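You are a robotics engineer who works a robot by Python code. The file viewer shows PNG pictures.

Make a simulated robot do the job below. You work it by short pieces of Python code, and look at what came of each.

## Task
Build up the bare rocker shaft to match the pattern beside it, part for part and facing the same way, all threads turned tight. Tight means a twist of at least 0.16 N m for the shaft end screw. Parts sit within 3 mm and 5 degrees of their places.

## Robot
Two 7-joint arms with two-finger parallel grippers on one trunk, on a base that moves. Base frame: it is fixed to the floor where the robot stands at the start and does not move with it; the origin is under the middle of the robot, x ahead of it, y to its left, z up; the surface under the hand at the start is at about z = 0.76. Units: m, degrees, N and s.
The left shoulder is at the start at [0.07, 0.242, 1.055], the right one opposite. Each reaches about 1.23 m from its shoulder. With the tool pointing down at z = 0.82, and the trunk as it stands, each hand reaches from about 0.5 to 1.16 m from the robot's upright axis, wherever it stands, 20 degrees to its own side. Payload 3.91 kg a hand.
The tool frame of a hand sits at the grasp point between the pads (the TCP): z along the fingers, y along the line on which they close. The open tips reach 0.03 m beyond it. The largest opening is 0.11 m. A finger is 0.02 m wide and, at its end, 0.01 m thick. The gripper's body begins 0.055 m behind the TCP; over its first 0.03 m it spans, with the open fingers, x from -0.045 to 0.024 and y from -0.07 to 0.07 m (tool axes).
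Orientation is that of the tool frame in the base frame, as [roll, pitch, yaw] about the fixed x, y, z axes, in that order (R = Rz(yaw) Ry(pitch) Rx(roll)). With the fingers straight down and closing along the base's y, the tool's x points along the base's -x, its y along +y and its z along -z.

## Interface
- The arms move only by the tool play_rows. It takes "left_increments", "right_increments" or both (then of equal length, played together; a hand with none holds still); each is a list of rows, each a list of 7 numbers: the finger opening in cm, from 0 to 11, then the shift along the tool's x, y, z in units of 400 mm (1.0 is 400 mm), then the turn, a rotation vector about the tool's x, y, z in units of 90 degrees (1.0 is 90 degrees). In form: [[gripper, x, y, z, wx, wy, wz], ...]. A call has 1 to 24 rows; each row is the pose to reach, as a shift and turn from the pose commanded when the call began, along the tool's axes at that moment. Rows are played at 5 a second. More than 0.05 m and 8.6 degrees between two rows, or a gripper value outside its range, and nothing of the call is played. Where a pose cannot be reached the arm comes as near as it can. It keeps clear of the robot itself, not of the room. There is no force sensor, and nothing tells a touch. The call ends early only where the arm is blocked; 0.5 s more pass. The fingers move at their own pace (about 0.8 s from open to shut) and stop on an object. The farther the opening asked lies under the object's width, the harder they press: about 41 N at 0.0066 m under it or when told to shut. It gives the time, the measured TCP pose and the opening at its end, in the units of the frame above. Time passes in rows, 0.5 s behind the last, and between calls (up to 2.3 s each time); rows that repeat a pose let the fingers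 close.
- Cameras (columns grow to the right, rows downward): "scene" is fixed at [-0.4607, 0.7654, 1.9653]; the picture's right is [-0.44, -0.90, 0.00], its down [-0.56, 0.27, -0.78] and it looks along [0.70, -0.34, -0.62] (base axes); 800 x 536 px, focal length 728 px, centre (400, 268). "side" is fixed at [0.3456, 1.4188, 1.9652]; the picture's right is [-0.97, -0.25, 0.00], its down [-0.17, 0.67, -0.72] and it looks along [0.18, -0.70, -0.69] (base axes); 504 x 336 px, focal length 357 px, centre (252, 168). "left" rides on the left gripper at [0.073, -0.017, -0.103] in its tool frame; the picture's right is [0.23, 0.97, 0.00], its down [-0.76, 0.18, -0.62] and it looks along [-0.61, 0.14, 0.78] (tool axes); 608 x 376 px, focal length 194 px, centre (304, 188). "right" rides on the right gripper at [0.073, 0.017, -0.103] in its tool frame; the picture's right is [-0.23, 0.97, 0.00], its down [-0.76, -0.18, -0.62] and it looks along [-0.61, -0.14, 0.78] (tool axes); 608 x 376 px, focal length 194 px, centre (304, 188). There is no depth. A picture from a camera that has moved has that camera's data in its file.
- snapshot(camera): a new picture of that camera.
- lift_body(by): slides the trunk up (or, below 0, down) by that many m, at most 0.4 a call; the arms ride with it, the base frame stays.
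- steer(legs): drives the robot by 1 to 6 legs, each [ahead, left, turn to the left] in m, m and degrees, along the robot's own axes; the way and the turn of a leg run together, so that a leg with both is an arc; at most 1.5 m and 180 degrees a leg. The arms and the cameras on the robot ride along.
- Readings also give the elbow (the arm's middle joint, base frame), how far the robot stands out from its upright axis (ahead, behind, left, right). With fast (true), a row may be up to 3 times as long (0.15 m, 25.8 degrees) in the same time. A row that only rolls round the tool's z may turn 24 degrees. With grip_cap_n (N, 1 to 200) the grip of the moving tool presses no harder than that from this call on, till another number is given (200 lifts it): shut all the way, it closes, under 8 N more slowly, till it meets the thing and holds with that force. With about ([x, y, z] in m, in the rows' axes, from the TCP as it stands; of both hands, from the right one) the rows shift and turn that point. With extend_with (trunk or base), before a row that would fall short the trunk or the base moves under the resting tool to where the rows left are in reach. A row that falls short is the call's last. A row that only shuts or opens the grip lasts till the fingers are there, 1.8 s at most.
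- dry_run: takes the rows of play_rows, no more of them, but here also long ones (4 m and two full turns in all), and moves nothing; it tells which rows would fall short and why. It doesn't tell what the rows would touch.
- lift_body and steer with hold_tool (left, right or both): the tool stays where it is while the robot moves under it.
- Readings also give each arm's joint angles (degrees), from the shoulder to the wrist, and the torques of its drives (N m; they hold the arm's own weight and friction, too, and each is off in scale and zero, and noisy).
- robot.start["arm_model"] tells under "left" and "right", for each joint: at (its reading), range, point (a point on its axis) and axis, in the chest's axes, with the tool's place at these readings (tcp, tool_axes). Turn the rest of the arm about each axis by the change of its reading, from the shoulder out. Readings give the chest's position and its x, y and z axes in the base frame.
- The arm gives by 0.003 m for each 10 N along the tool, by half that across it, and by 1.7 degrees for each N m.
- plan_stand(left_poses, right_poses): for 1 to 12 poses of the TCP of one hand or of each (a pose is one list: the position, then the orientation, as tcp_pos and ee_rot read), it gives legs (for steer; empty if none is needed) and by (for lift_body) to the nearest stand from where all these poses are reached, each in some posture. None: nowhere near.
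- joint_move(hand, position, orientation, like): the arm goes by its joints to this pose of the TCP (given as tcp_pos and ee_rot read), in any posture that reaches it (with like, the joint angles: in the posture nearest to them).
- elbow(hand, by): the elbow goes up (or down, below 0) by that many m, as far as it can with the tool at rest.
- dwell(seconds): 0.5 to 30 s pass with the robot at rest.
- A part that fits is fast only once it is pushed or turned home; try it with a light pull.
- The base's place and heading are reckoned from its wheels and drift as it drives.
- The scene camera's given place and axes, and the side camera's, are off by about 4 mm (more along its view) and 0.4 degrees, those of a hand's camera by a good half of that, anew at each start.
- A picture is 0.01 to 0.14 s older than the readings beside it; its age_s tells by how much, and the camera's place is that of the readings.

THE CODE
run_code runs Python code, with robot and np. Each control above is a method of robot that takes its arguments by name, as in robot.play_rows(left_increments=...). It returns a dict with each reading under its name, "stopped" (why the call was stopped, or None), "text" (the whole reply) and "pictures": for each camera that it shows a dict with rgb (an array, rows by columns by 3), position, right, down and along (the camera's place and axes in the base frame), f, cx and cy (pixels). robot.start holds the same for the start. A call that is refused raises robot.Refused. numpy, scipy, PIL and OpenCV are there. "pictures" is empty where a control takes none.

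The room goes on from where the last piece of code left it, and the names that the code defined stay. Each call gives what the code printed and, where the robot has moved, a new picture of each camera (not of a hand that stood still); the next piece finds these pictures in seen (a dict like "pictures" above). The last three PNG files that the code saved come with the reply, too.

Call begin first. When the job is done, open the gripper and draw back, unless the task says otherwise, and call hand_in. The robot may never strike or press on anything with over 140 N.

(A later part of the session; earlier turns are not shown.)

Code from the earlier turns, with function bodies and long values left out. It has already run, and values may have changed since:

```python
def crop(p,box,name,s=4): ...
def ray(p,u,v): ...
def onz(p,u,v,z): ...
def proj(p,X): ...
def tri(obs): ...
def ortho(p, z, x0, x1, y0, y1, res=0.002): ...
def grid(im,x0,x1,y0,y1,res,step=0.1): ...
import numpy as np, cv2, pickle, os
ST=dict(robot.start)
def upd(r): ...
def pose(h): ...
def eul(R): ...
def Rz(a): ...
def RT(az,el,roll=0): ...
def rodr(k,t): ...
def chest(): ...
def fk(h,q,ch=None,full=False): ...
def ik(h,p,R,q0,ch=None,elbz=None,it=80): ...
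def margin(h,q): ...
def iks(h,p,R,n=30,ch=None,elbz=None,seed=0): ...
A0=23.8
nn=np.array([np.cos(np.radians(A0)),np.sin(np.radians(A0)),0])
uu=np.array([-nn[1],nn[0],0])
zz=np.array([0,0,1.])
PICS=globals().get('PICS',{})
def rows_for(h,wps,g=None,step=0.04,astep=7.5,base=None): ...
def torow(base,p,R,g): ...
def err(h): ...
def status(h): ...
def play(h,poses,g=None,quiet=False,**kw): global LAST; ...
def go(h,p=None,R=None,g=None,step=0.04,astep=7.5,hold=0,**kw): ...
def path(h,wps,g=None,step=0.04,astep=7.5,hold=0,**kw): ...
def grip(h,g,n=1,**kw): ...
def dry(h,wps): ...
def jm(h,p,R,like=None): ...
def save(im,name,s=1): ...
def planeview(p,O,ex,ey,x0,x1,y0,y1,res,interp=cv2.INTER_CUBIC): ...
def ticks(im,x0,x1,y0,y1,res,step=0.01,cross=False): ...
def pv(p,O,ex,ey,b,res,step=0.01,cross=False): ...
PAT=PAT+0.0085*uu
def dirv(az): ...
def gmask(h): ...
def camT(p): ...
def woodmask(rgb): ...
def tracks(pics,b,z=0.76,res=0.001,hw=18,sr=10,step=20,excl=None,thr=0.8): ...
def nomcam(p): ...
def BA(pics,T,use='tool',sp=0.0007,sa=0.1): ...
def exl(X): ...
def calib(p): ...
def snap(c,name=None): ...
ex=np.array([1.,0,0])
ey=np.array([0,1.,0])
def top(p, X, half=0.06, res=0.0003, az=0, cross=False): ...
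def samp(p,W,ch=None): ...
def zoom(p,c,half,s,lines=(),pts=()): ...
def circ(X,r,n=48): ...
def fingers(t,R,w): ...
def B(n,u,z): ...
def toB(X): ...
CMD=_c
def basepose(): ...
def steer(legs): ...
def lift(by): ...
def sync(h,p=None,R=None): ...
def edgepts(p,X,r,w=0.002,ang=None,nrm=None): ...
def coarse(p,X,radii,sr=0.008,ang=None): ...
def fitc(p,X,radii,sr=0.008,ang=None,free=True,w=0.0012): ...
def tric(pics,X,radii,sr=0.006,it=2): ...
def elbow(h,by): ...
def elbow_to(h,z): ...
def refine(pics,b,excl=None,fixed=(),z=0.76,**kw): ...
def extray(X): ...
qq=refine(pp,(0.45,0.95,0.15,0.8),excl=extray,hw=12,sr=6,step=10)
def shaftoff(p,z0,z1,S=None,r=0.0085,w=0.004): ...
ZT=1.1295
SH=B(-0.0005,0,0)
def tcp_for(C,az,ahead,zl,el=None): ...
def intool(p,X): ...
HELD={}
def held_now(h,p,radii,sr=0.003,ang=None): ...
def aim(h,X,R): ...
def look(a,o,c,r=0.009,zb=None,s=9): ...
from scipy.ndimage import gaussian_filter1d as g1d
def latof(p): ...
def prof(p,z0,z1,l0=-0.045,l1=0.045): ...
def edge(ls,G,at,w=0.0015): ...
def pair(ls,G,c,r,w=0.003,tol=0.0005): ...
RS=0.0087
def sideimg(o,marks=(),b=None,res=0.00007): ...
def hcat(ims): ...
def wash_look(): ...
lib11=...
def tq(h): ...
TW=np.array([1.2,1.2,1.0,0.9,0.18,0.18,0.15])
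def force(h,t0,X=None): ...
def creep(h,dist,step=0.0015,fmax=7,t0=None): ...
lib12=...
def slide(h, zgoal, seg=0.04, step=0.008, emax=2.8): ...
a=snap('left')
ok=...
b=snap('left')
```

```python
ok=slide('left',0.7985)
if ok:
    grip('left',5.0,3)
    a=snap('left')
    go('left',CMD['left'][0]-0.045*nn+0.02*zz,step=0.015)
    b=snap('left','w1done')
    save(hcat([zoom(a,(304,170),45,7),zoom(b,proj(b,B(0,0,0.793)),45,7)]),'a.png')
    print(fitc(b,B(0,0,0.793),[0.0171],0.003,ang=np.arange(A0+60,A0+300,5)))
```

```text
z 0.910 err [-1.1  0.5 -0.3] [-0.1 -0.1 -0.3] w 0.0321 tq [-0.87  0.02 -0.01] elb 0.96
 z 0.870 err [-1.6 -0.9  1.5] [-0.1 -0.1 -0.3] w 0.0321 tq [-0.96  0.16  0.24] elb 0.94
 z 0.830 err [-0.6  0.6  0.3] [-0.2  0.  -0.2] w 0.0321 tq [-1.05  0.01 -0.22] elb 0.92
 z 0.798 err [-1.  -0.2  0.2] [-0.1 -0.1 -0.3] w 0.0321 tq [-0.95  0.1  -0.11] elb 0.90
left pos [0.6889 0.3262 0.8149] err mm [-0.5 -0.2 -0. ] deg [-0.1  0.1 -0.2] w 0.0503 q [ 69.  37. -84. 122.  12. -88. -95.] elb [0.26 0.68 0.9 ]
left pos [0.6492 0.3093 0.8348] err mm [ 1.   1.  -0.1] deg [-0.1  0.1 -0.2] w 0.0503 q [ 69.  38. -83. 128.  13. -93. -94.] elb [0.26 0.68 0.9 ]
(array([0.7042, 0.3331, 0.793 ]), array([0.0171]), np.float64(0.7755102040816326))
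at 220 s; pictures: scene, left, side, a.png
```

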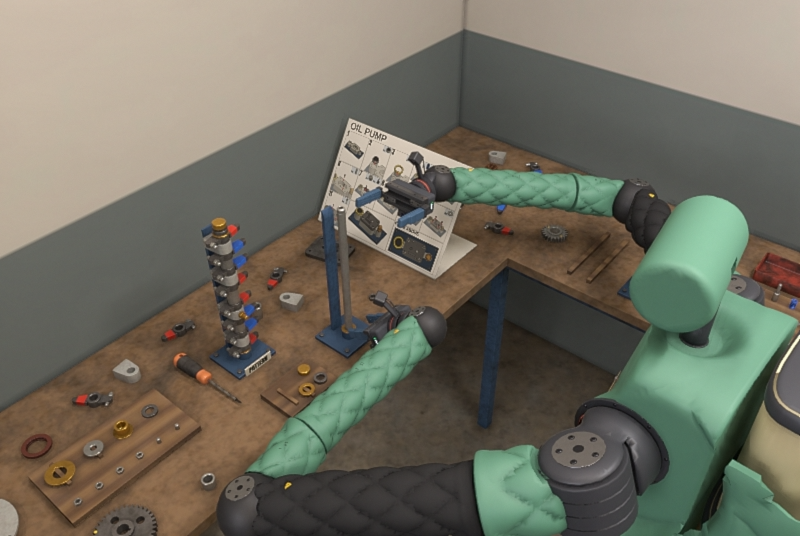

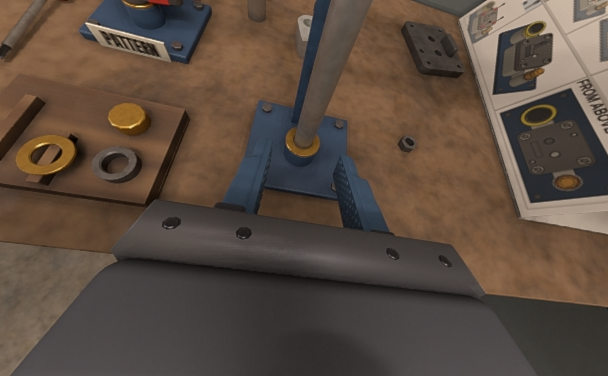

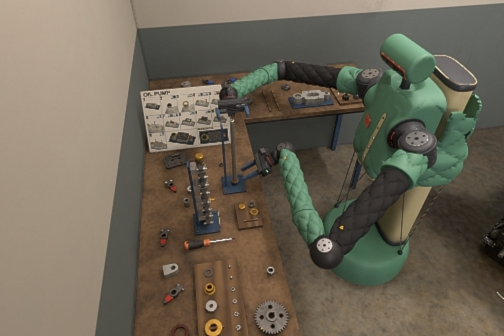

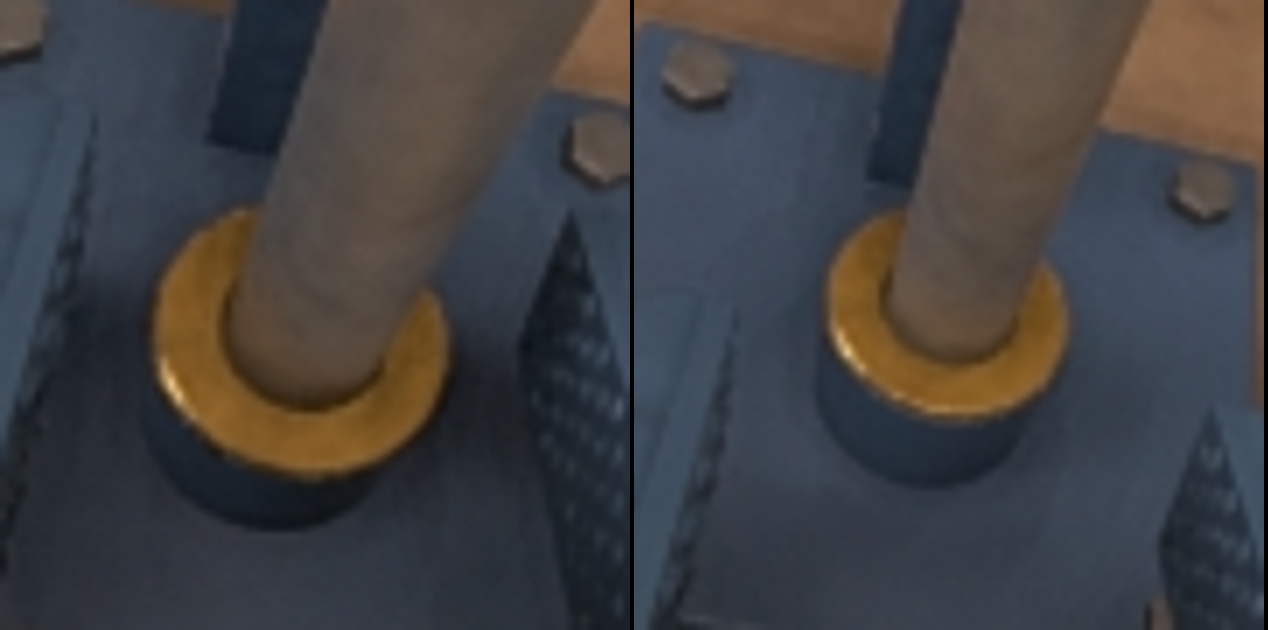

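```python
b=PICS['w1done']
i1=top(b,B(0,0,0.770),0.07,0.0002,az=A0,cross=True)
# pattern, from the views before the base turn
PAT0=PAT.copy()
i2=top(PICS['pf3'],PAT+0.770*zz,0.07,0.0002,az=A0,cross=True)
save(hcat([i1,i2]),'a.png')
save(hcat([top(PICS[k],PAT+1.112*zz,0.06,0.0002,az=A0,cross=True) for k in('pt1','l2')]),'b.png')
```

```text
at 220 s; pictures: a.png, b.png
```

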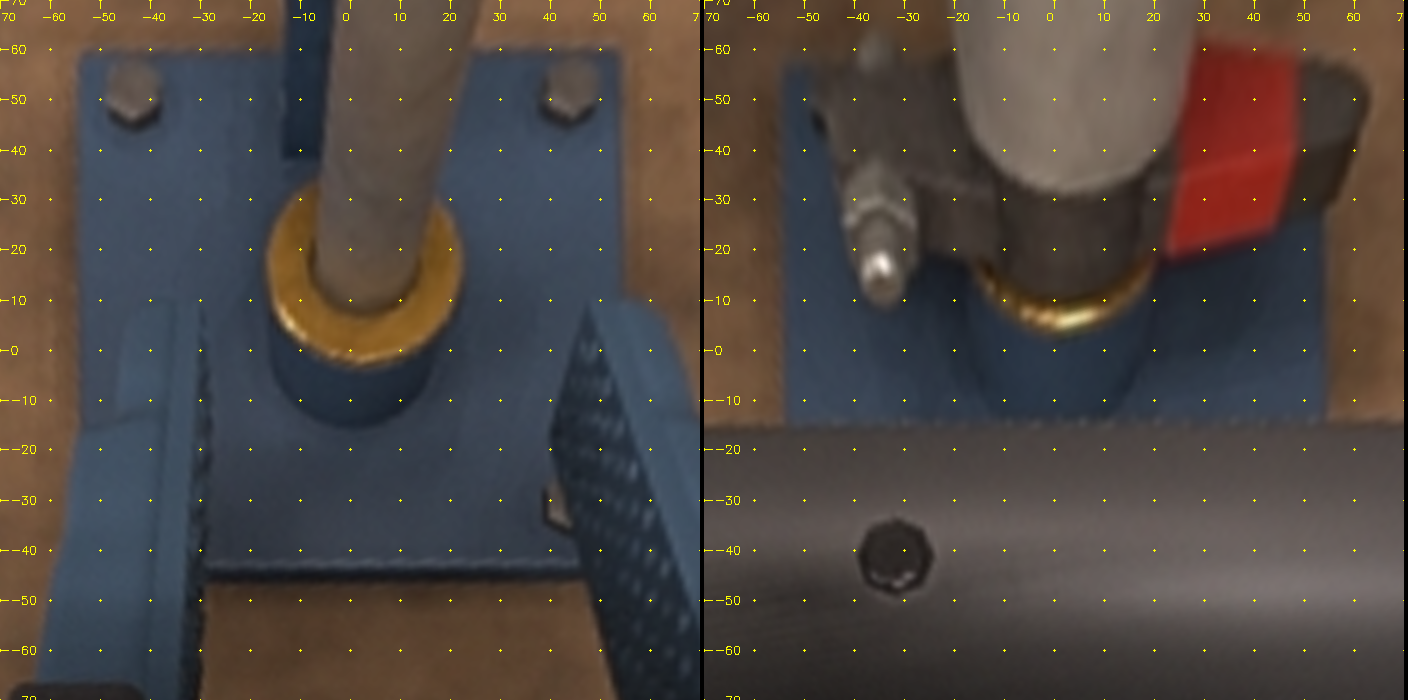

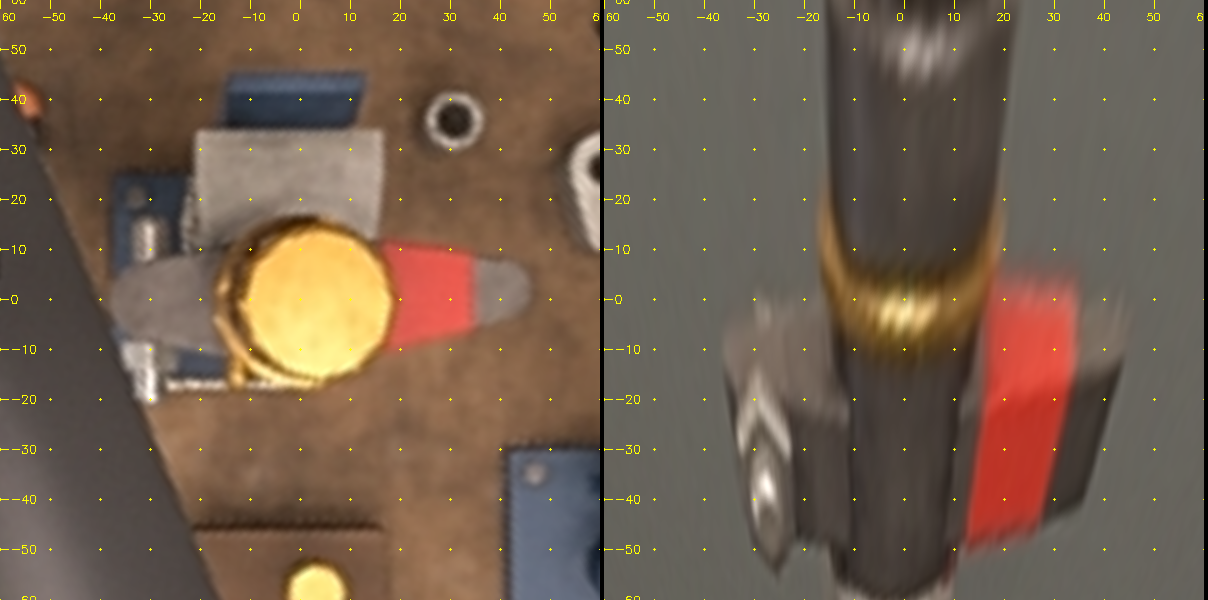

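```python
lib13=r'''
AF=24.2
STACK=0.793
def body_pts(h,p,R,q,w):
    P=[];r=[];tag=[]
    def add(X,rad,t):P.append(X);r.append(rad);tag.append(t)
    sy=-1 if h=='left' else 1
    for y in np.linspace(-0.058,0.058,7):
        for z in(-0.072,-0.10):
            for x in(-0.012,0.009): add(p+R@np.array([x,y,z]),0.017,'body')
    add(p+R@np.array([-0.032,0,-0.07]),0.014,'body')
    for s in(-1,1):
        for z in(-0.045,-0.025,-0.005,0.02): add(p+R@np.array([0,s*(w/2+0.008),z]),0.01,'finger')
    add(p+R@np.array([0.082,sy*0.017,-0.115]),0.028,'cam')
    for z in(-0.13,-0.16): add(p+R@np.array([0,0,z]),0.04,'wrist')
    pp,RR,pts,ax=fk(h,q,full=True);W=p-0.19*R[:,2];E=pts[3];S_=pts[1]
    for t in np.linspace(0,1,14): add(W+(E-W)*t,0.052+0.012*t,'fore')
    for t in np.linspace(0,1,8): add(E+(S_-E)*t,0.068,'upper')
    return np.array(P),np.array(r),np.array(tag)
def dists(P):
    d=P-SH;n=d@nn;u=d@uu;z=d[:,2]
    def box(n0,n1,u0,u1,z1):
        return np.sqrt(np.maximum(0,np.maximum(n0-n,n-n1))**2+np.maximum(0,np.maximum(u0-u,u-u1))**2+np.maximum(0,z-z1)**2)
    o={}
    o['shaft']=np.minimum(np.hypot(np.maximum(np.hypot(n,u)-0.009,0),np.maximum(z-ZT,0)),box(0.037,0.046,-0.014,0.014,1.116))
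    o['stack']=box(-0.036,0.046,-0.056,0.04,STACK)
    o['pattern']=box(0.138-0.038,0.138+0.046,0.199-0.056,0.199+0.04,1.142)
    e1=((u+0.325)*0.27+(z-0.76)*0.127)/0.2984;e2=(-(u+0.512)*0.27+(z-0.76)*0.06)/0.2766
    o['poster']=np.hypot(np.maximum(0,np.maximum(np.maximum(e1,e2),z-1.03)),np.maximum(0,-0.025-n))
    o['wall']=np.minimum(0.41-n,u+1.01)
    o['bench']=np.minimum(np.hypot(np.maximum(0,-0.115-n),np.maximum(z-0.76,0)),np.hypot(np.maximum(0,u+0.50),np.maximum(z-0.76,0)))
    return o
def clear(h,poses,w=None,verbose=True,lim=0.03):
    q=np.array(ST[h+'_joint angles']);w=ST[h+'_grip_width'] if w is None else w;best={};mg=999
    oh='left' if h=='right' else 'right'
    Po,ro,_=body_pts(oh,*pose(oh),ST[oh+'_joint angles'],ST[oh+'_grip_width'])
    for i,(p,R) in enumerate(poses):
        q,e,el=ik(h,p,R,q,it=15);mg=min(mg,margin(h,q))
        P,r,tag=body_pts(h,p,R,q,w);D=dists(P)
        D['other']=(np.linalg.norm(P[:,None]-Po[None],axis=2)-ro).min(1)
        for k,d in D.items():
            j=(d-r).argmin()
            if k not in best or d[j]-r[j]<best[k][0]:best[k]=(d[j]-r[j],str(tag[j]),i)
    if verbose:print('  clear',{k:(int(v[0]*1000),v[1],v[2]) for k,v in best.items() if v[0]<0.06},'of',len(poses),'margin',round(mg))
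    return best
def fly(h,wps,g=None,lim=0.015,ignore=(),step=0.04,hold=0,**kw):
    ps=rows_for(h,wps,step=step)
    b=clear(h,ps,w=max(ST[h+'_grip_width'],(g or 0)/100))
    bad={k:v for k,v in b.items() if v[0]<lim and k not in ignore}
    if bad: raise RuntimeError('too close %s'%bad)
    return play(h,ps+[ps[-1]]*hold,g,**kw)
def colmask(im,col):
    f=im.astype(np.float32)+2
    if col=='red': return (f[...,0]/f[...,1]>2.0)&(f[...,0]>50)
    return (f[...,2]/f[...,0]>1.9)&(f[...,2]/f[...,1]>1.5)&(f[...,2]>60)
def sleeve(p,C,col,zb):
    H=0.062;res=0.0003
    im=planeview(p,np.array([C[0],C[1],zb+0.009]),ex,ey,-H,H,-H,H,res)
    m=colmask(im,col).astype(np.uint8);m=cv2.morphologyEx(m,cv2.MORPH_OPEN,np.ones((5,5),np.uint8))
    n,lab,st,cen=cv2.connectedComponentsWithStats(m)
    xy=np.c_[(cen[:,0]+0.5)*res-H,H-(cen[:,1]+0.5)*res];rad=np.linalg.norm(xy,axis=1)
    k=[i for i in range(1,n) if 0.02<rad[i]<0.04]
    k=max(k,key=lambda i:st[i,4])
    return np.degrees(np.arctan2(xy[k,1],xy[k,0])),rad[k],st[k,4]*res*res*1e6
def rocker(p,X,col,sr=0.012,zb=0.76):
    c,rr,q=fitc(p,[X[0],X[1],zb+0.018],[0.0095,0.0145],sr)
    a,r,A=sleeve(p,c,col,zb)
    print('  rocker',c,'dia',np.round(rr*2000,1),round(q,2),'tip az %.1f r %.4f area %d'%(a-3,r,A))
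    return c,a-3
def rockimg(p,c,a,res=0.00022):
    im=top(p,c,0.06,res,az=a+90);n=im.shape[0]
    cv2.line(im,(n//2,0),(n//2,n),(0,255,0),1);cv2.line(im,(0,n//2),(n,n//2),(0,255,0),1)
    return im
'''
open('lib13.py','w').write(lib13);exec(lib13)
print(rocker(PICS['cr10'],(1.017,-0.284),'blue'),rocker(PICS['cl10'],(0.761,0.9045),'red'))
print('pattern',sleeve(PICS['pt1'],PAT0,'red',1.097)[0]-(A0-90),sleeve(PICS['pt0'],PAT0,'red',1.097)[0]-(A0-90))
R1=np.array([0.925,-0.21,0.778])
p,R=tcp_for(R1,33,0.008,0.7625)
fly('right',[(B(-0.06,-0.15,1.15),RT(A0+90,10)),(B(-0.17,-0.40,1.15),RT(75,30)),(B(-0.10,-0.60,0.98),RT(40,30)),(p+0.06*zz,R)],g=5)
a=snap('right');R1,a1=rocker(a,R1,'red',0.02)
save(rockimg(a,R1,a1),'a.png')
```

```text
rocker [ 1.0175 -0.2842  0.778 ] dia [18.1 29.6] 0.67 tip az 135.3 r 0.0311 area 527
  rocker [0.761  0.9045 0.778 ] dia [19.1 29.4] 0.68 tip az 62.2 r 0.0275 area 404
(array([ 1.0175, -0.2842,  0.778 ]), np.float64(135.25465750525723)) (array([0.761 , 0.9045, 0.778 ]), np.float64(62.19426211363411))
pattern 3.448578050934458 5.826554597729661
  clear {'poster': (17, 'finger', 20)} of 21 margin 19
right pos [ 0.9153 -0.2176  0.8456] err mm [ 1.2 -0.5 -0.6] deg [-0.  0.  0.] w 0.0503 q [  91.   84. -104.  113. -137.   24.   48.] elb [ 0.43 -0.67  1.06]
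Traceback (most recent call last):
  File "code47", line 82, in <module>
    a=snap('right');R1,a1=rocker(a,R1,'red',0.02)
                          ~~~~~~^^^^^^^^^^^^^^^^^
ValueError: max() iterable argument is empty
at 226 s; pictures: scene, right, side
```

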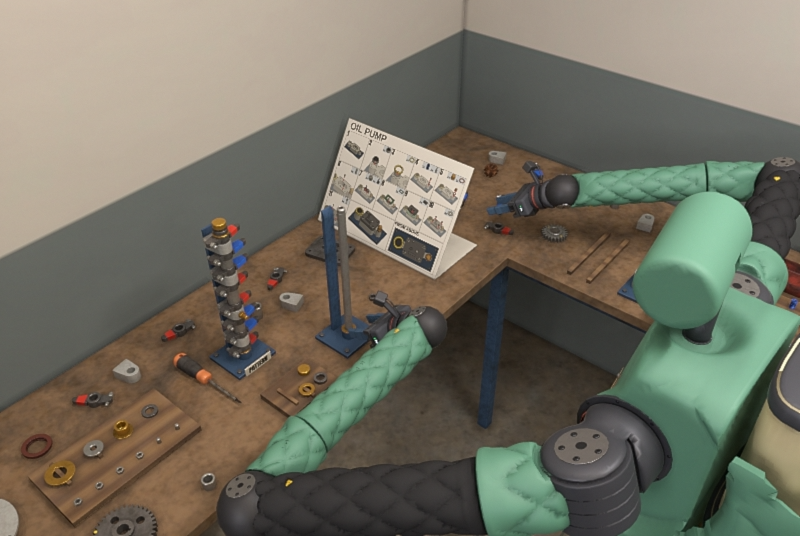

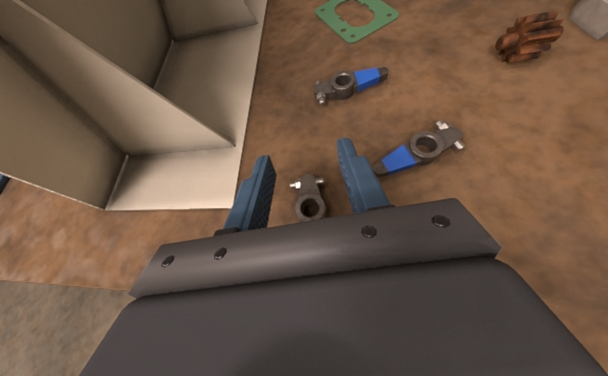

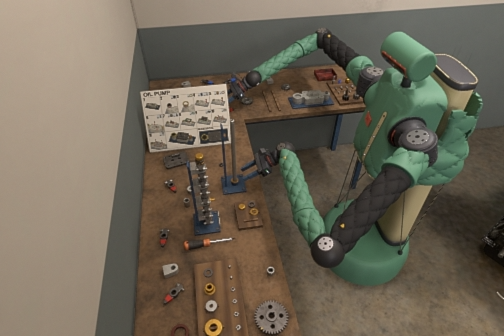

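```python
p,R=tcp_for(R1,33,0.008,0.7625)
go('right',p-0.045*dirv(33)+0.04*zz,R,g=6)
a=snap('right');R1,a1=rocker(a,R1,'red',0.015)
go('right',p-0.03*dirv(33)+0.035*zz,RT(33,50),g=7)
b=snap('right');R1b,a1b=rocker(b,R1,'red',0.005)
save(hcat([rockimg(a,R1,a1),rockimg(b,R1b,a1b)]),'a.png')
```

```text
right pos [ 0.8763 -0.2427  0.8261] err mm [-0.1 -1.1 -0.1] deg [-0.   0.  -0.1] w 0.0602 q [  88.   88. -104.  117. -142.   23.   51.] elb [ 0.4  -0.68  1.05]
  rocker [ 0.9126 -0.2102  0.778 ] dia [17.9 29.5] 0.65 tip az -150.6 r 0.0226 area 400
right pos [ 0.8887 -0.2346  0.8204] err mm [-0.3 -1.2 -0.8] deg [-0.1  0.1 -0. ] w 0.0705 q [  92.   83. -102.  113. -111.   43.   27.] elb [ 0.44 -0.66  1.06]
  rocker [ 0.9121 -0.2094  0.778 ] dia [18.9 29.6] 0.68 tip az -150.8 r 0.0251 area 377
at 228 s; pictures: scene, right, side, a.png
```

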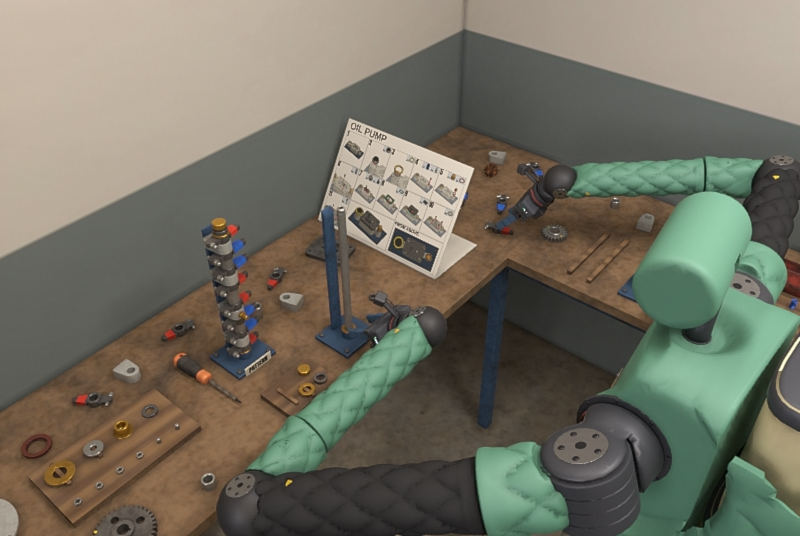

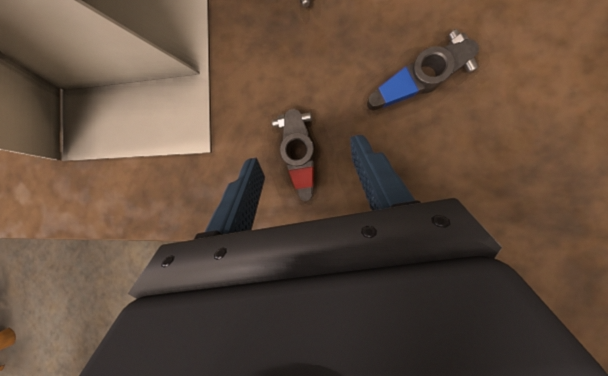

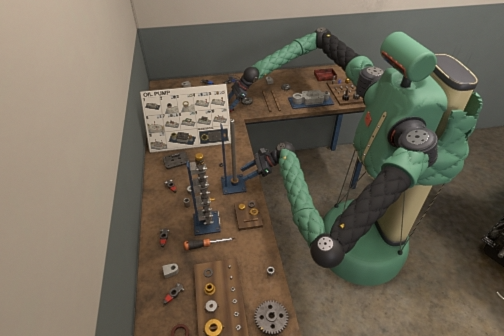

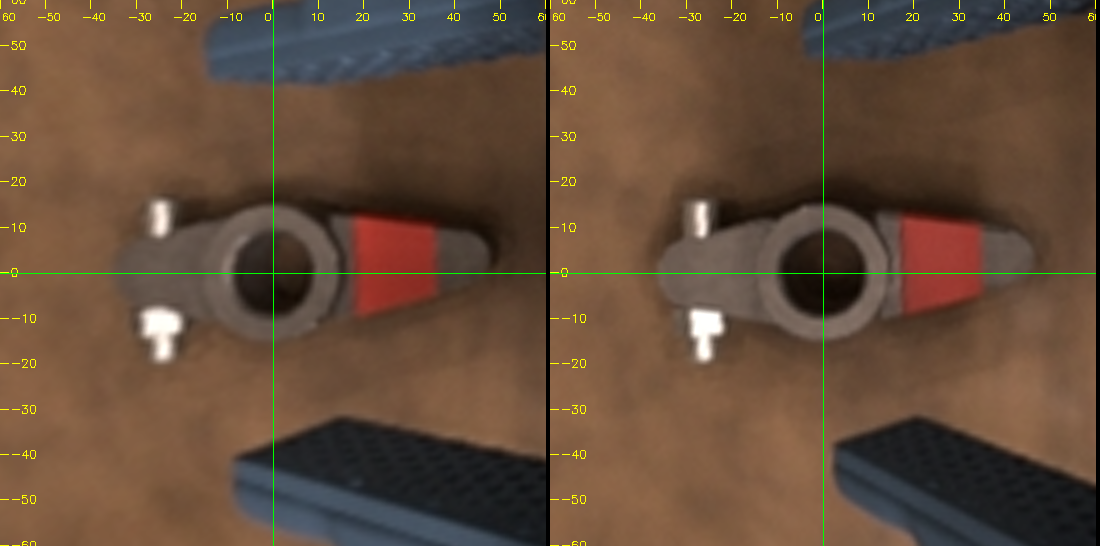

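```python
lib14=r'''
def pick(h,C,az,ztop,radii,ahead,zl,g,el=None,sr=0.003,ang=None):
    p,R=tcp_for(C,az,ahead,zl,el)
    go(h,p+0.03*zz,R,g=g,step=0.02,quiet=True)
    go(h,p+0.012*zz,R,step=0.01,quiet=True);a=snap(h)
    c,rr,q=fitc(a,[C[0],C[1],ztop],radii,sr,ang);print('  seen',c,np.round((c-[C[0],C[1],ztop])*1000,1),np.round(rr*2000,1),round(q,2))
    if np.linalg.norm(c[:2]-C[:2])>0.0035: raise RuntimeError('part not where expected')
    C=(np.r_[C[:2],ztop]+c)/2
    p,R=tcp_for(C,az,ahead,zl,el)
    go(h,p,R,step=0.004,hold=1);a=snap(h)
    grip(h,0,3);b=snap(h)
    hs=[]
    for x in(a,b):
        c,rr,q=fitc(x,C,radii,sr,ang);hs.append(intool(x,c));print('  in hand',hs[-1],np.round(rr*2000,1),round(q,2))
    # height from the mean of the aim and two readings, direction from the last picture
    zt=(a['t'][2]+b['t'][2])/2;c,rr,q=fitc(b,[c[0],c[1],ztop+b['t'][2]-zt],radii,0,ang)
    HELD[h]=intool(b,c)
    go(h,CMD[h][0]+0.03*zz,step=0.01,quiet=True);d=snap(h)
    c,rr,q=held_now(h,d,radii,0.002,ang);print('  lifted',intool(d,c),np.round(rr*2000,1),round(q,2),'w',ST[h+'_grip_width'])
    HELD[h]=intool(d,c)
    save(hcat([zoom(x,(304,172),45,6) for x in(a,b)]+[zoom(d,(304,172),45,6,[(circ(c,r),(0,255,0)) for r in rr])]),'a.png')
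    return d,c
'''
open('lib14.py','w').write(lib14);exec(lib14)
R1=(R1+R1b)/2;az=(a1+a1b)/2+180
p,R=tcp_for(R1,az,0.004,0.7625)
go('right',p+0.035*zz-0.01*dirv(az),R,g=4.2)
d,c=pick('right',R1,az,0.778,[0.0095,0.0147],0.004,0.7625,4.2)
print(az-180,sleeve(d,c,'red',c[2]-0.018)[0]-3)
save(rockimg(d,c,az-180),'b.png')
```

```text
right pos [ 0.89   -0.2233  0.8205] err mm [ 1.2 -0.3 -0.7] deg [-0.  -0.  -0.1] w 0.0422 q [  84.   86. -100.  117. -150.   28.   61.] elb [ 0.42 -0.67  1.05]
  seen [ 0.9124 -0.2101  0.778 ] [ 0.1 -0.3  0. ] [19.1 29.7] 0.73
right pos [ 0.897  -0.2188  0.7867] err mm [-0.6 -0.5  0.5] deg [-0.   0.  -0.2] w 0.0422 q [  80.   83. -100.  114. -157.   26.   68.] elb [ 0.44 -0.66  1.04]
right pos [ 0.8974 -0.219   0.7867] err mm [-0.2 -0.7  0.5] deg [ 0.   0.1 -0.2] w 0.0293 q [  80.   83. -100.  114. -157.   26.   67.] elb [ 0.44 -0.66  1.05]
  in hand [ 0.001  -0.0003  0.0187] [18.1 29.7] 0.77
  in hand [0.0009 0.0001 0.0185] [18.2 29.3] 0.75
  lifted [0.0009 0.0001 0.0184] [18.4 29.1] 0.72 w 0.0293
-150.67857905028717 -150.2340240995698
at 234 s; pictures: scene, right, side, a.png, b.png
```

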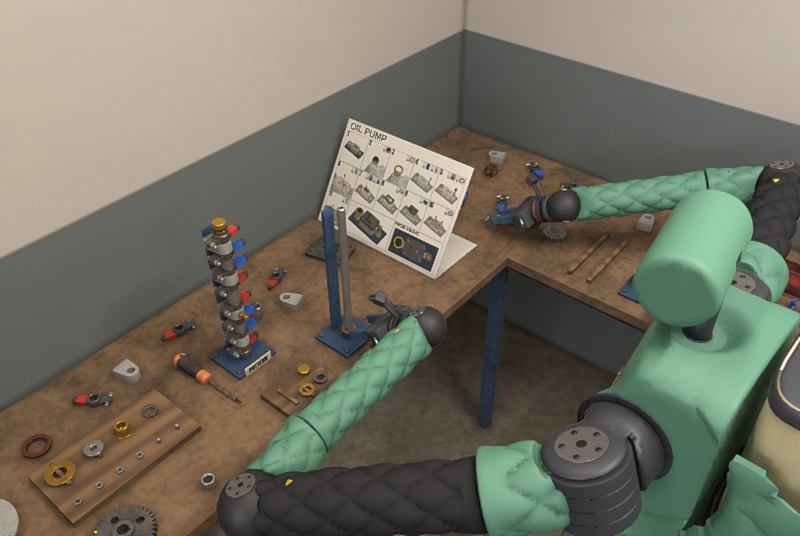

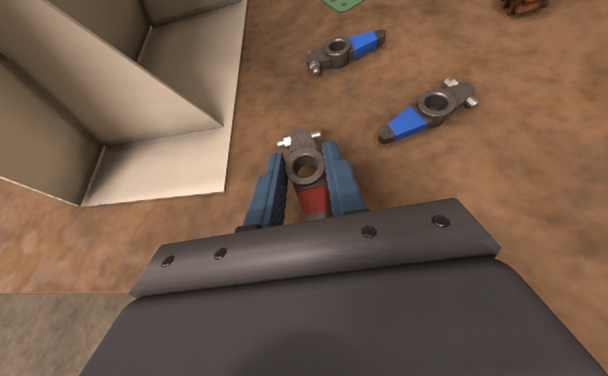

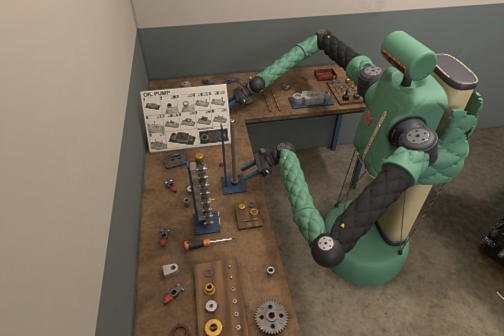

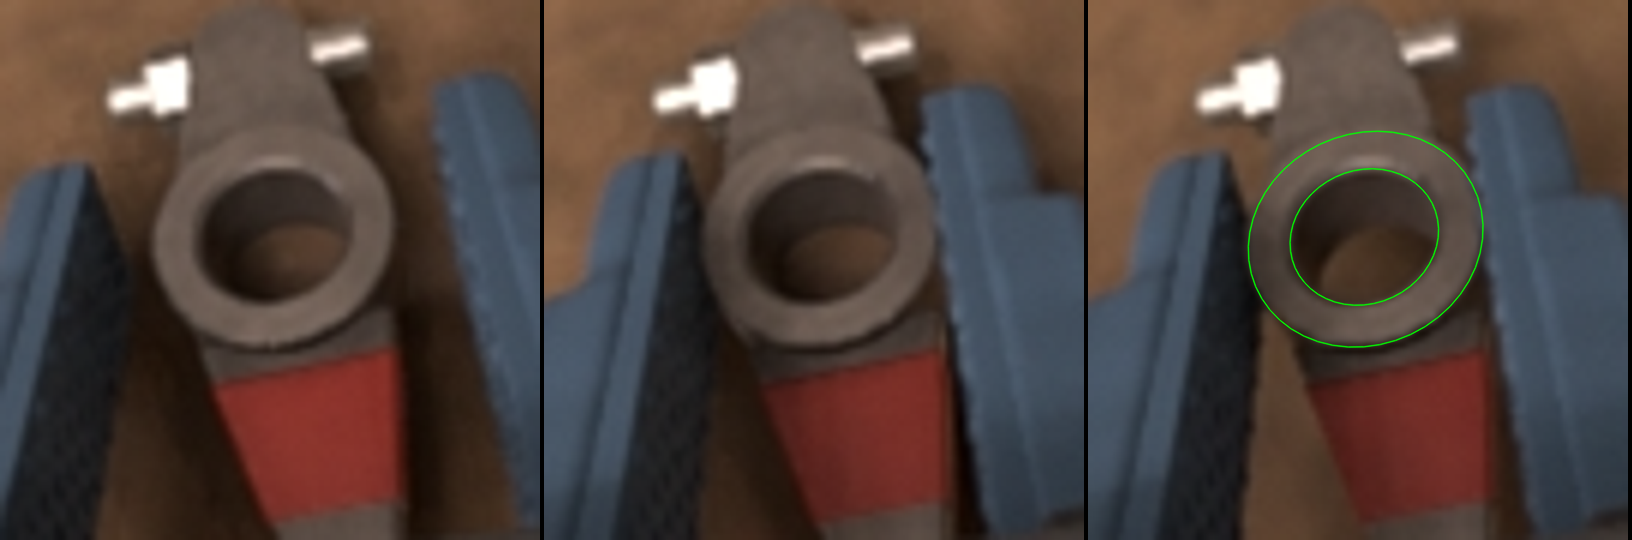

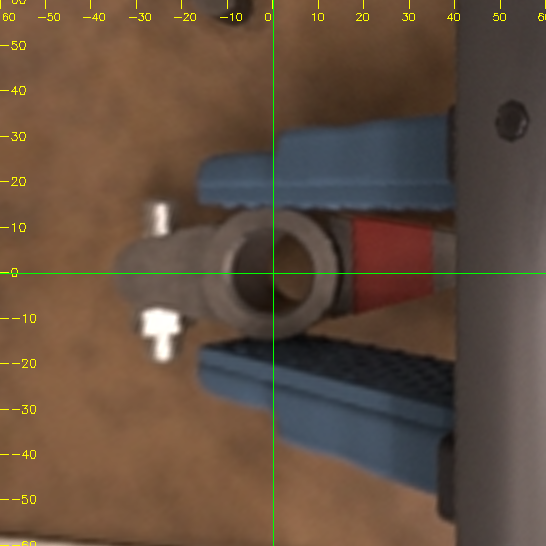

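```python
OBS_F=(B(-0.12,-0.018,ZT-0.059),RT(A0,-8))
go('left',B(-0.10,0,0.90),RT(A0,15),g=11)
fly('left',[OBS_F])
R=RT(AF+90,30)
pz=CMD['right'][0]
fly('right',[(pz+np.array([-0.01,-0.03,0.1]),None),(B(-0.10,-0.58,1.05),RT(45,30)),(B(-0.13,-0.40,1.17),RT(75,30)),(B(-0.03,-0.14,1.19),R),(aim('right',B(0,0,ZT+0.05),R),R)])
go('right',aim('right',B(0,0,ZT+0.018+0.006),R),step=0.01,hold=1)
lib15=r'''
def measure(h,radii,H,zr,rs,zs=(0.012,0.025),ang=None,show=True):
    # h holds the part (reference = top of the bore); H its height; zr = heights over its foot at which the silhouette (radius rs) is free
    oh='left' if h=='right' else 'right'
    a=snap(h);o=snap(oh)
    c,rr,q=held_now(h,a,radii,0.002,ang)
    ls,G=prof(o,ZT-zs[1],ZT-zs[0]);so=pair(ls,G,0.0,0.0089,0.004,0.0004)
    ls,G=prof(a,ZT-0.10,ZT-0.07);sa=pair(ls,G,0,0.0089,0.004,0.0004)
    la=latof(a)[1];lo=latof(o)[1];zb=c[2]-H
    ls,G=prof(o,zb+zr[0],zb+zr[1]);po=pair(ls,G,so[0],rs,0.004,0.0007)
    d1=(c-SH)@la-sa[0];d2=po[0]-so[0]
    off=np.linalg.solve(np.array([la[:2],lo[:2]]),[d1,d2]);off=np.r_[off,0]
    print('  holder: shaft',np.round(np.array(sa)*[1000,1000,1],2),'part dia',np.round(rr*2000,1),round(q,2),'d1 %.2f'%(d1*1000),'| obs: shaft',np.round(np.array(so)*[1000,1000,1],2),'part',np.round(np.array(po)*[1000,1000,1],2),'d2 %.2f'%(d2*1000))
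    print('  OFF n %.2f u %.2f  gap %.1f'%(off@nn*1000,off@uu*1000,(zb-ZT)*1000))
    if show:
        mk=[(so[0]+k*so[1]/2,ZT-zs[1],ZT-zs[0],(0,255,0)) for k in(-1,1)]+[(po[0]+k*po[1]/2,zb+z0,zb+z1,(255,0,0)) for k in(-1,1) for z0,z1 in((zr[0]-0.003,zr[0]),(zr[1],zr[1]+0.003))]
        L=[(circ(c,r),(0,255,0)) for r in rr]+[([SH+(sa[0]+k*sa[1]/2)*la+z*zz for z in(ZT-0.1,ZT-0.07)],(255,0,0)) for k in(-1,1)]
        save(hcat([zoom(a,(304,180),44,7,L),sideimg(o,mk,b=(-0.042,0.042,ZT-0.022,ZT+0.028),res=0.00008)]),'a.png')
    return off,zb-ZT,a,o
'''
open('lib15.py','w').write(lib15);exec(lib15)
RR=[0.0093,0.0147]
off,gap,a,o=measure('right',RR,0.018,(0.0005,0.0025),0.0147,zs=(0.004,0.012))
```

```text
left pos [0.6107 0.2919 0.8999] err mm [-1.3 -0.7 -0.1] deg [ 0.  -0.1 -0.1] w 0.1095 q [ 71.  38. -87. 134.  -2. -98. -92.] elb [0.26 0.69 0.93]
  clear {} of 5 margin 7
left pos [0.6013 0.2684 1.0711] err mm [0.4 0.4 0.6] deg [-0.1  0.2 -0.3] w 0.1095 q [  82.   35.  -85.  138.  -14. -103.  -97.] elb [0.3  0.68 1.01]
  clear {'shaft': (40, 'finger', 23)} of 24 margin 20
right pos [0.7107 0.3192 1.1889] err mm [0.6 1.2 0.9] deg [ 0.2 -0.1 -0.2] w 0.0293 q [ 99.  37. -79.  97. -48.  54. -37.] elb [ 0.68 -0.31  1.15]
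right pos [0.7116 0.3186 1.1615] err mm [ 1.5  0.6 -0.5] deg [ 0.2 -0.1 -0.2] w 0.0293 q [ 97.  37. -79.  98. -49.  53. -38.] elb [ 0.68 -0.31  1.14]
  holder: shaft [ 1.32 18.87  2.11] part dia [19.4 29.6] 0.77 d1 -0.35 | obs: shaft [ 0.39 17.87 76.77] part [ -0.39  29.25 116.99] d2 -0.78
  OFF n -0.56 u 0.78  gap 5.8
at 244 s; pictures: scene, right, left, side, a.png
```

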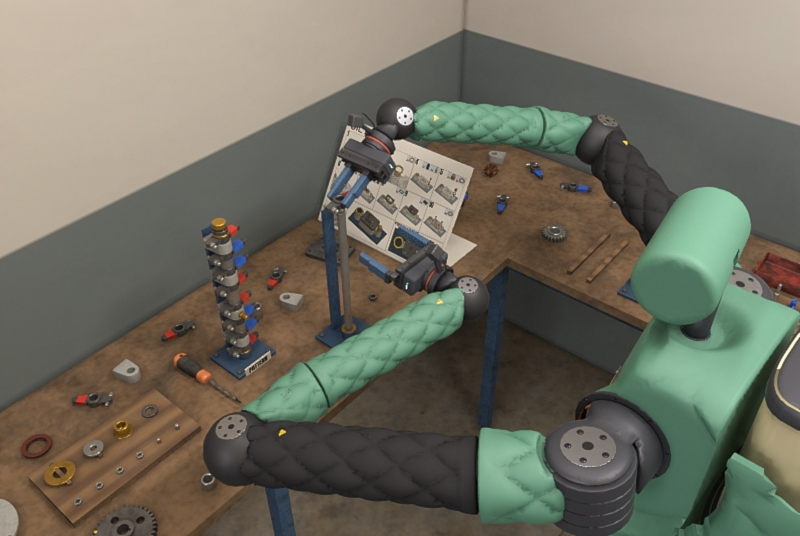

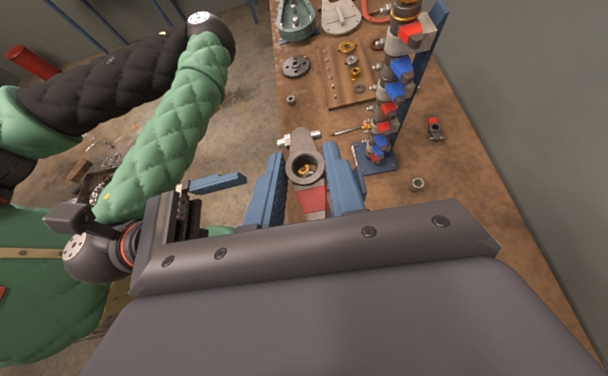

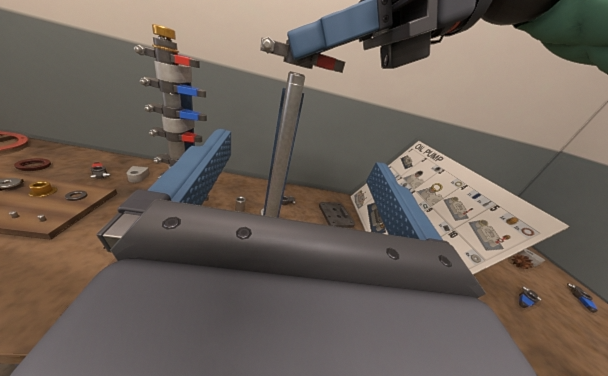

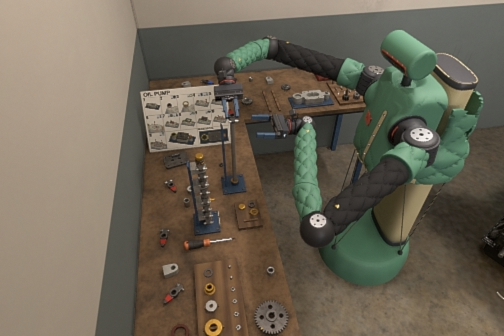

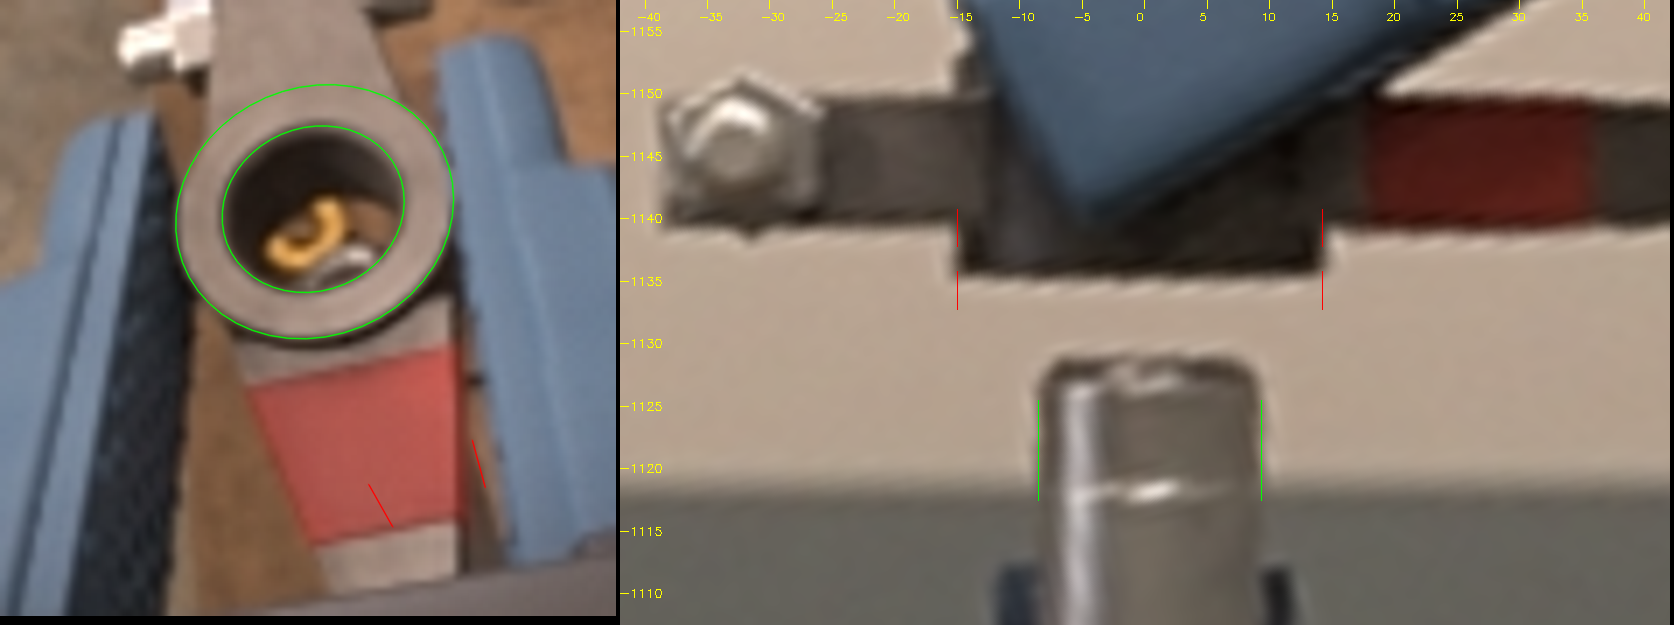

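```python
lib16=r'''
def thru(a,c,ztop,res=0.00006,H=0.016):
    # the holder's view on the plane of the shaft top, picture up = away from the camera
    v,lat=latof(a);O=np.array([c[0],c[1],ztop])
    im=planeview(a,O,lat,v,-H,H,-H,H,res).astype(np.float32)
    im=(255*(im/255)**0.7).astype(np.uint8);n=im.shape[0]
    im=ticks(im,-H,H,-H,H,res,0.005)
    for r in(0.005,0.007):
        for t in range(0,360,10):
            cv2.circle(im,(int(round(n/2-0.5+r/res*np.cos(np.radians(t)))),int(round(n/2-0.5-r/res*np.sin(np.radians(t))))),1,(0,255,0),-1)
    return im
def obsgap(o,l,zb):
    v,lat=latof(o);zs=np.arange(ZT-0.006,zb+0.004,0.00005)
    def P(ls):
        I=samp(o,SH+zs[:,None,None]*zz+(l+np.array(ls))[None,:,None]*lat).mean(2)
        return g1d(I.mean(1),5,order=1,mode='nearest')
    g=P(np.r_[np.linspace(-0.0135,-0.0105,8),np.linspace(0.0105,0.0135,8)]);m=zs>zb-0.003
    return zs[m][g[m].argmin()]
'''
open('lib16.py','w').write(lib16);exec(lib16)
go('right',CMD['right'][0]-0.00078*uu-0.005*zz,step=0.003,hold=1)
off,gap,a,o=measure('right',RR,0.018,(0.0005,0.0025),0.0147,zs=(0.004,0.012))
c,rr,q=held_now('right',a,RR,0.002)
print(obsgap(o,0,ZT+gap))
save(thru(a,c,c[2]-0.018-0.0015),'b.png')
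```

```text
right pos [0.7105 0.3179 1.1568] err mm [ 0.1  0.6 -0.2] deg [ 0.2 -0.1 -0.2] w 0.0293 q [ 97.  37. -79.  98. -49.  52. -38.] elb [ 0.68 -0.31  1.13]
  holder: shaft [ 0.58 18.62  1.44] part dia [19.3 29.5] 0.79 d1 -0.50 | obs: shaft [ 0.24 17.81 90.02] part [  0.36  29.34 122.11] d2 0.11
  OFF n -0.49 u -0.11  gap 0.9
1.1308000000000153
at 244 s; pictures: scene, right, side, a.png, b.png
```

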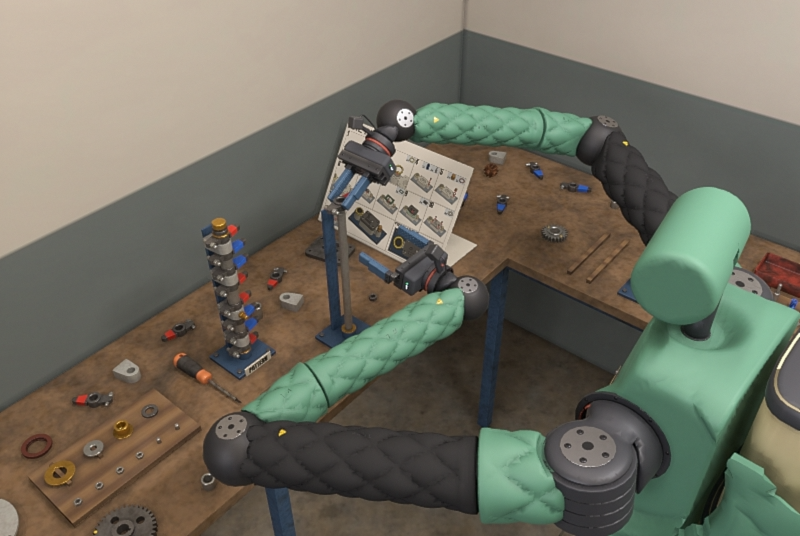

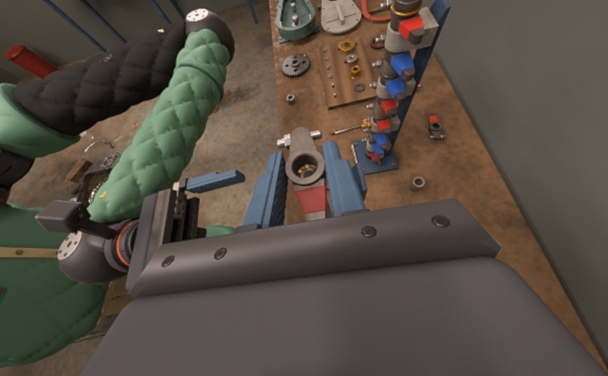

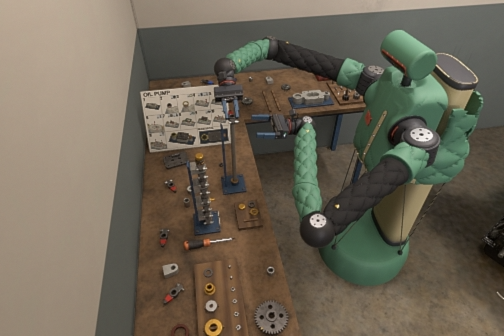

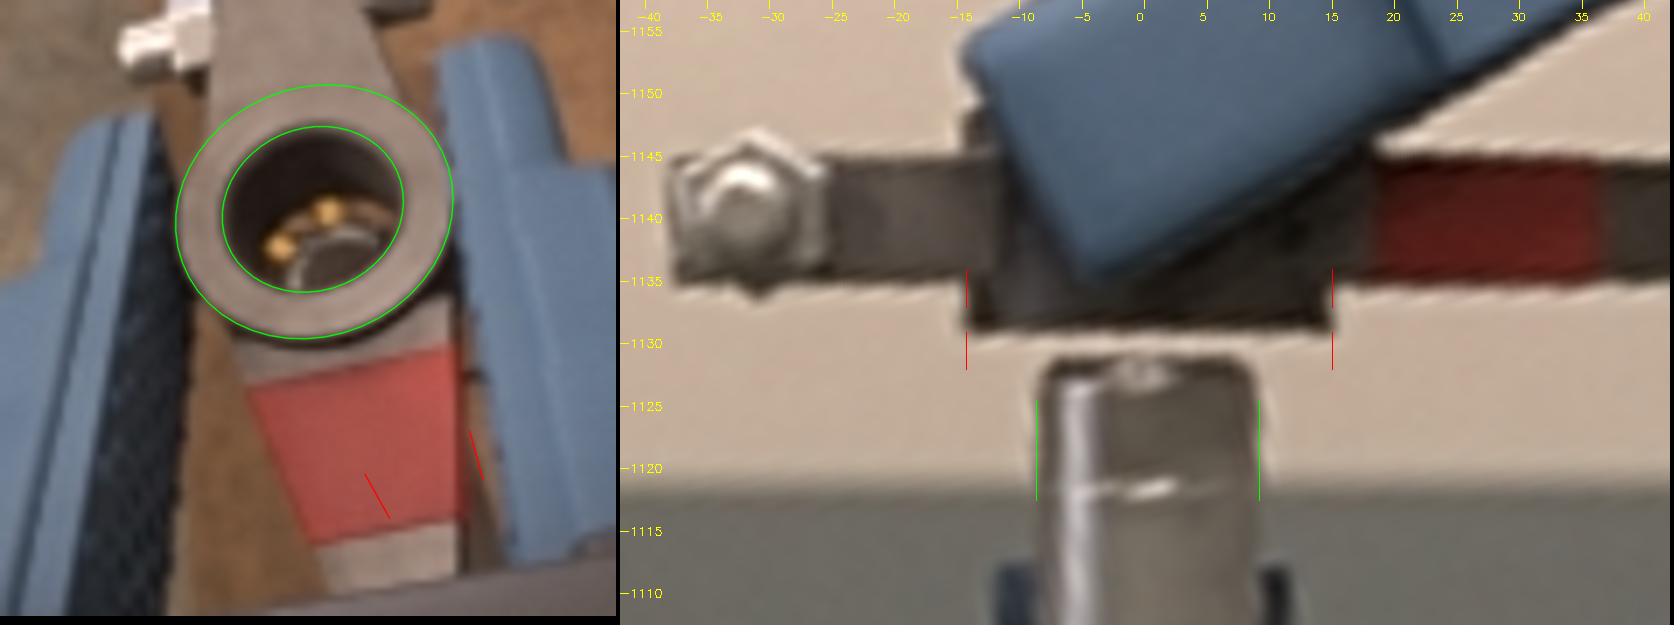

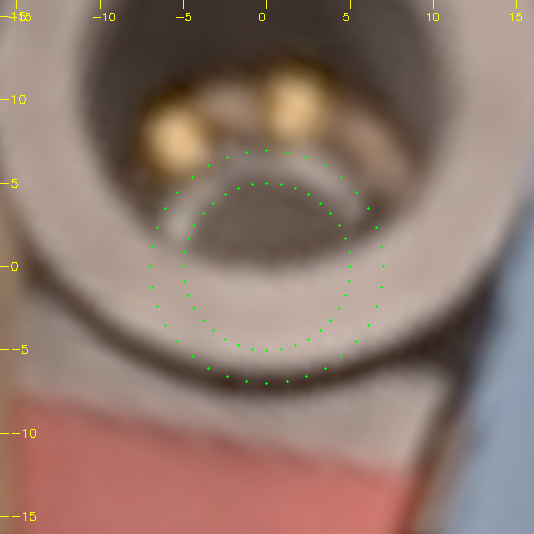

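```python
ok=creep('right',0.012,step=0.002,fmax=8)
o=snap('left');a=snap('right')
save(hcat([zoom(a,(304,180),44,7),sideimg(o,b=(-0.042,0.042,ZT-0.022,ZT+0.028),res=0.00008)]),'a.png')
```

```text
z 1.1550 F n,u,z [-0.4  0.4  0. ] err [1.4 0.5 0.1]
 z 1.1530 F n,u,z [ 0.1  0.5 -0.8] err [0.7 0.1 0.8]
 z 1.1510 F n,u,z [0.8 0.1 0.3] err [ 0.6 -0.2 -0.4]
 z 1.1490 F n,u,z [-0.   0.4 -0. ] err [ 0.5  0.5 -0.6]
 z 1.1470 F n,u,z [ 0.7  1.3 -0.1] err [ 0.3  0.  -0.6]
 z 1.1450 F n,u,z [2.6 1.3 0.2] err [0.4 0.5 1. ]
at 248 s; pictures: scene, right, side, a.png
```

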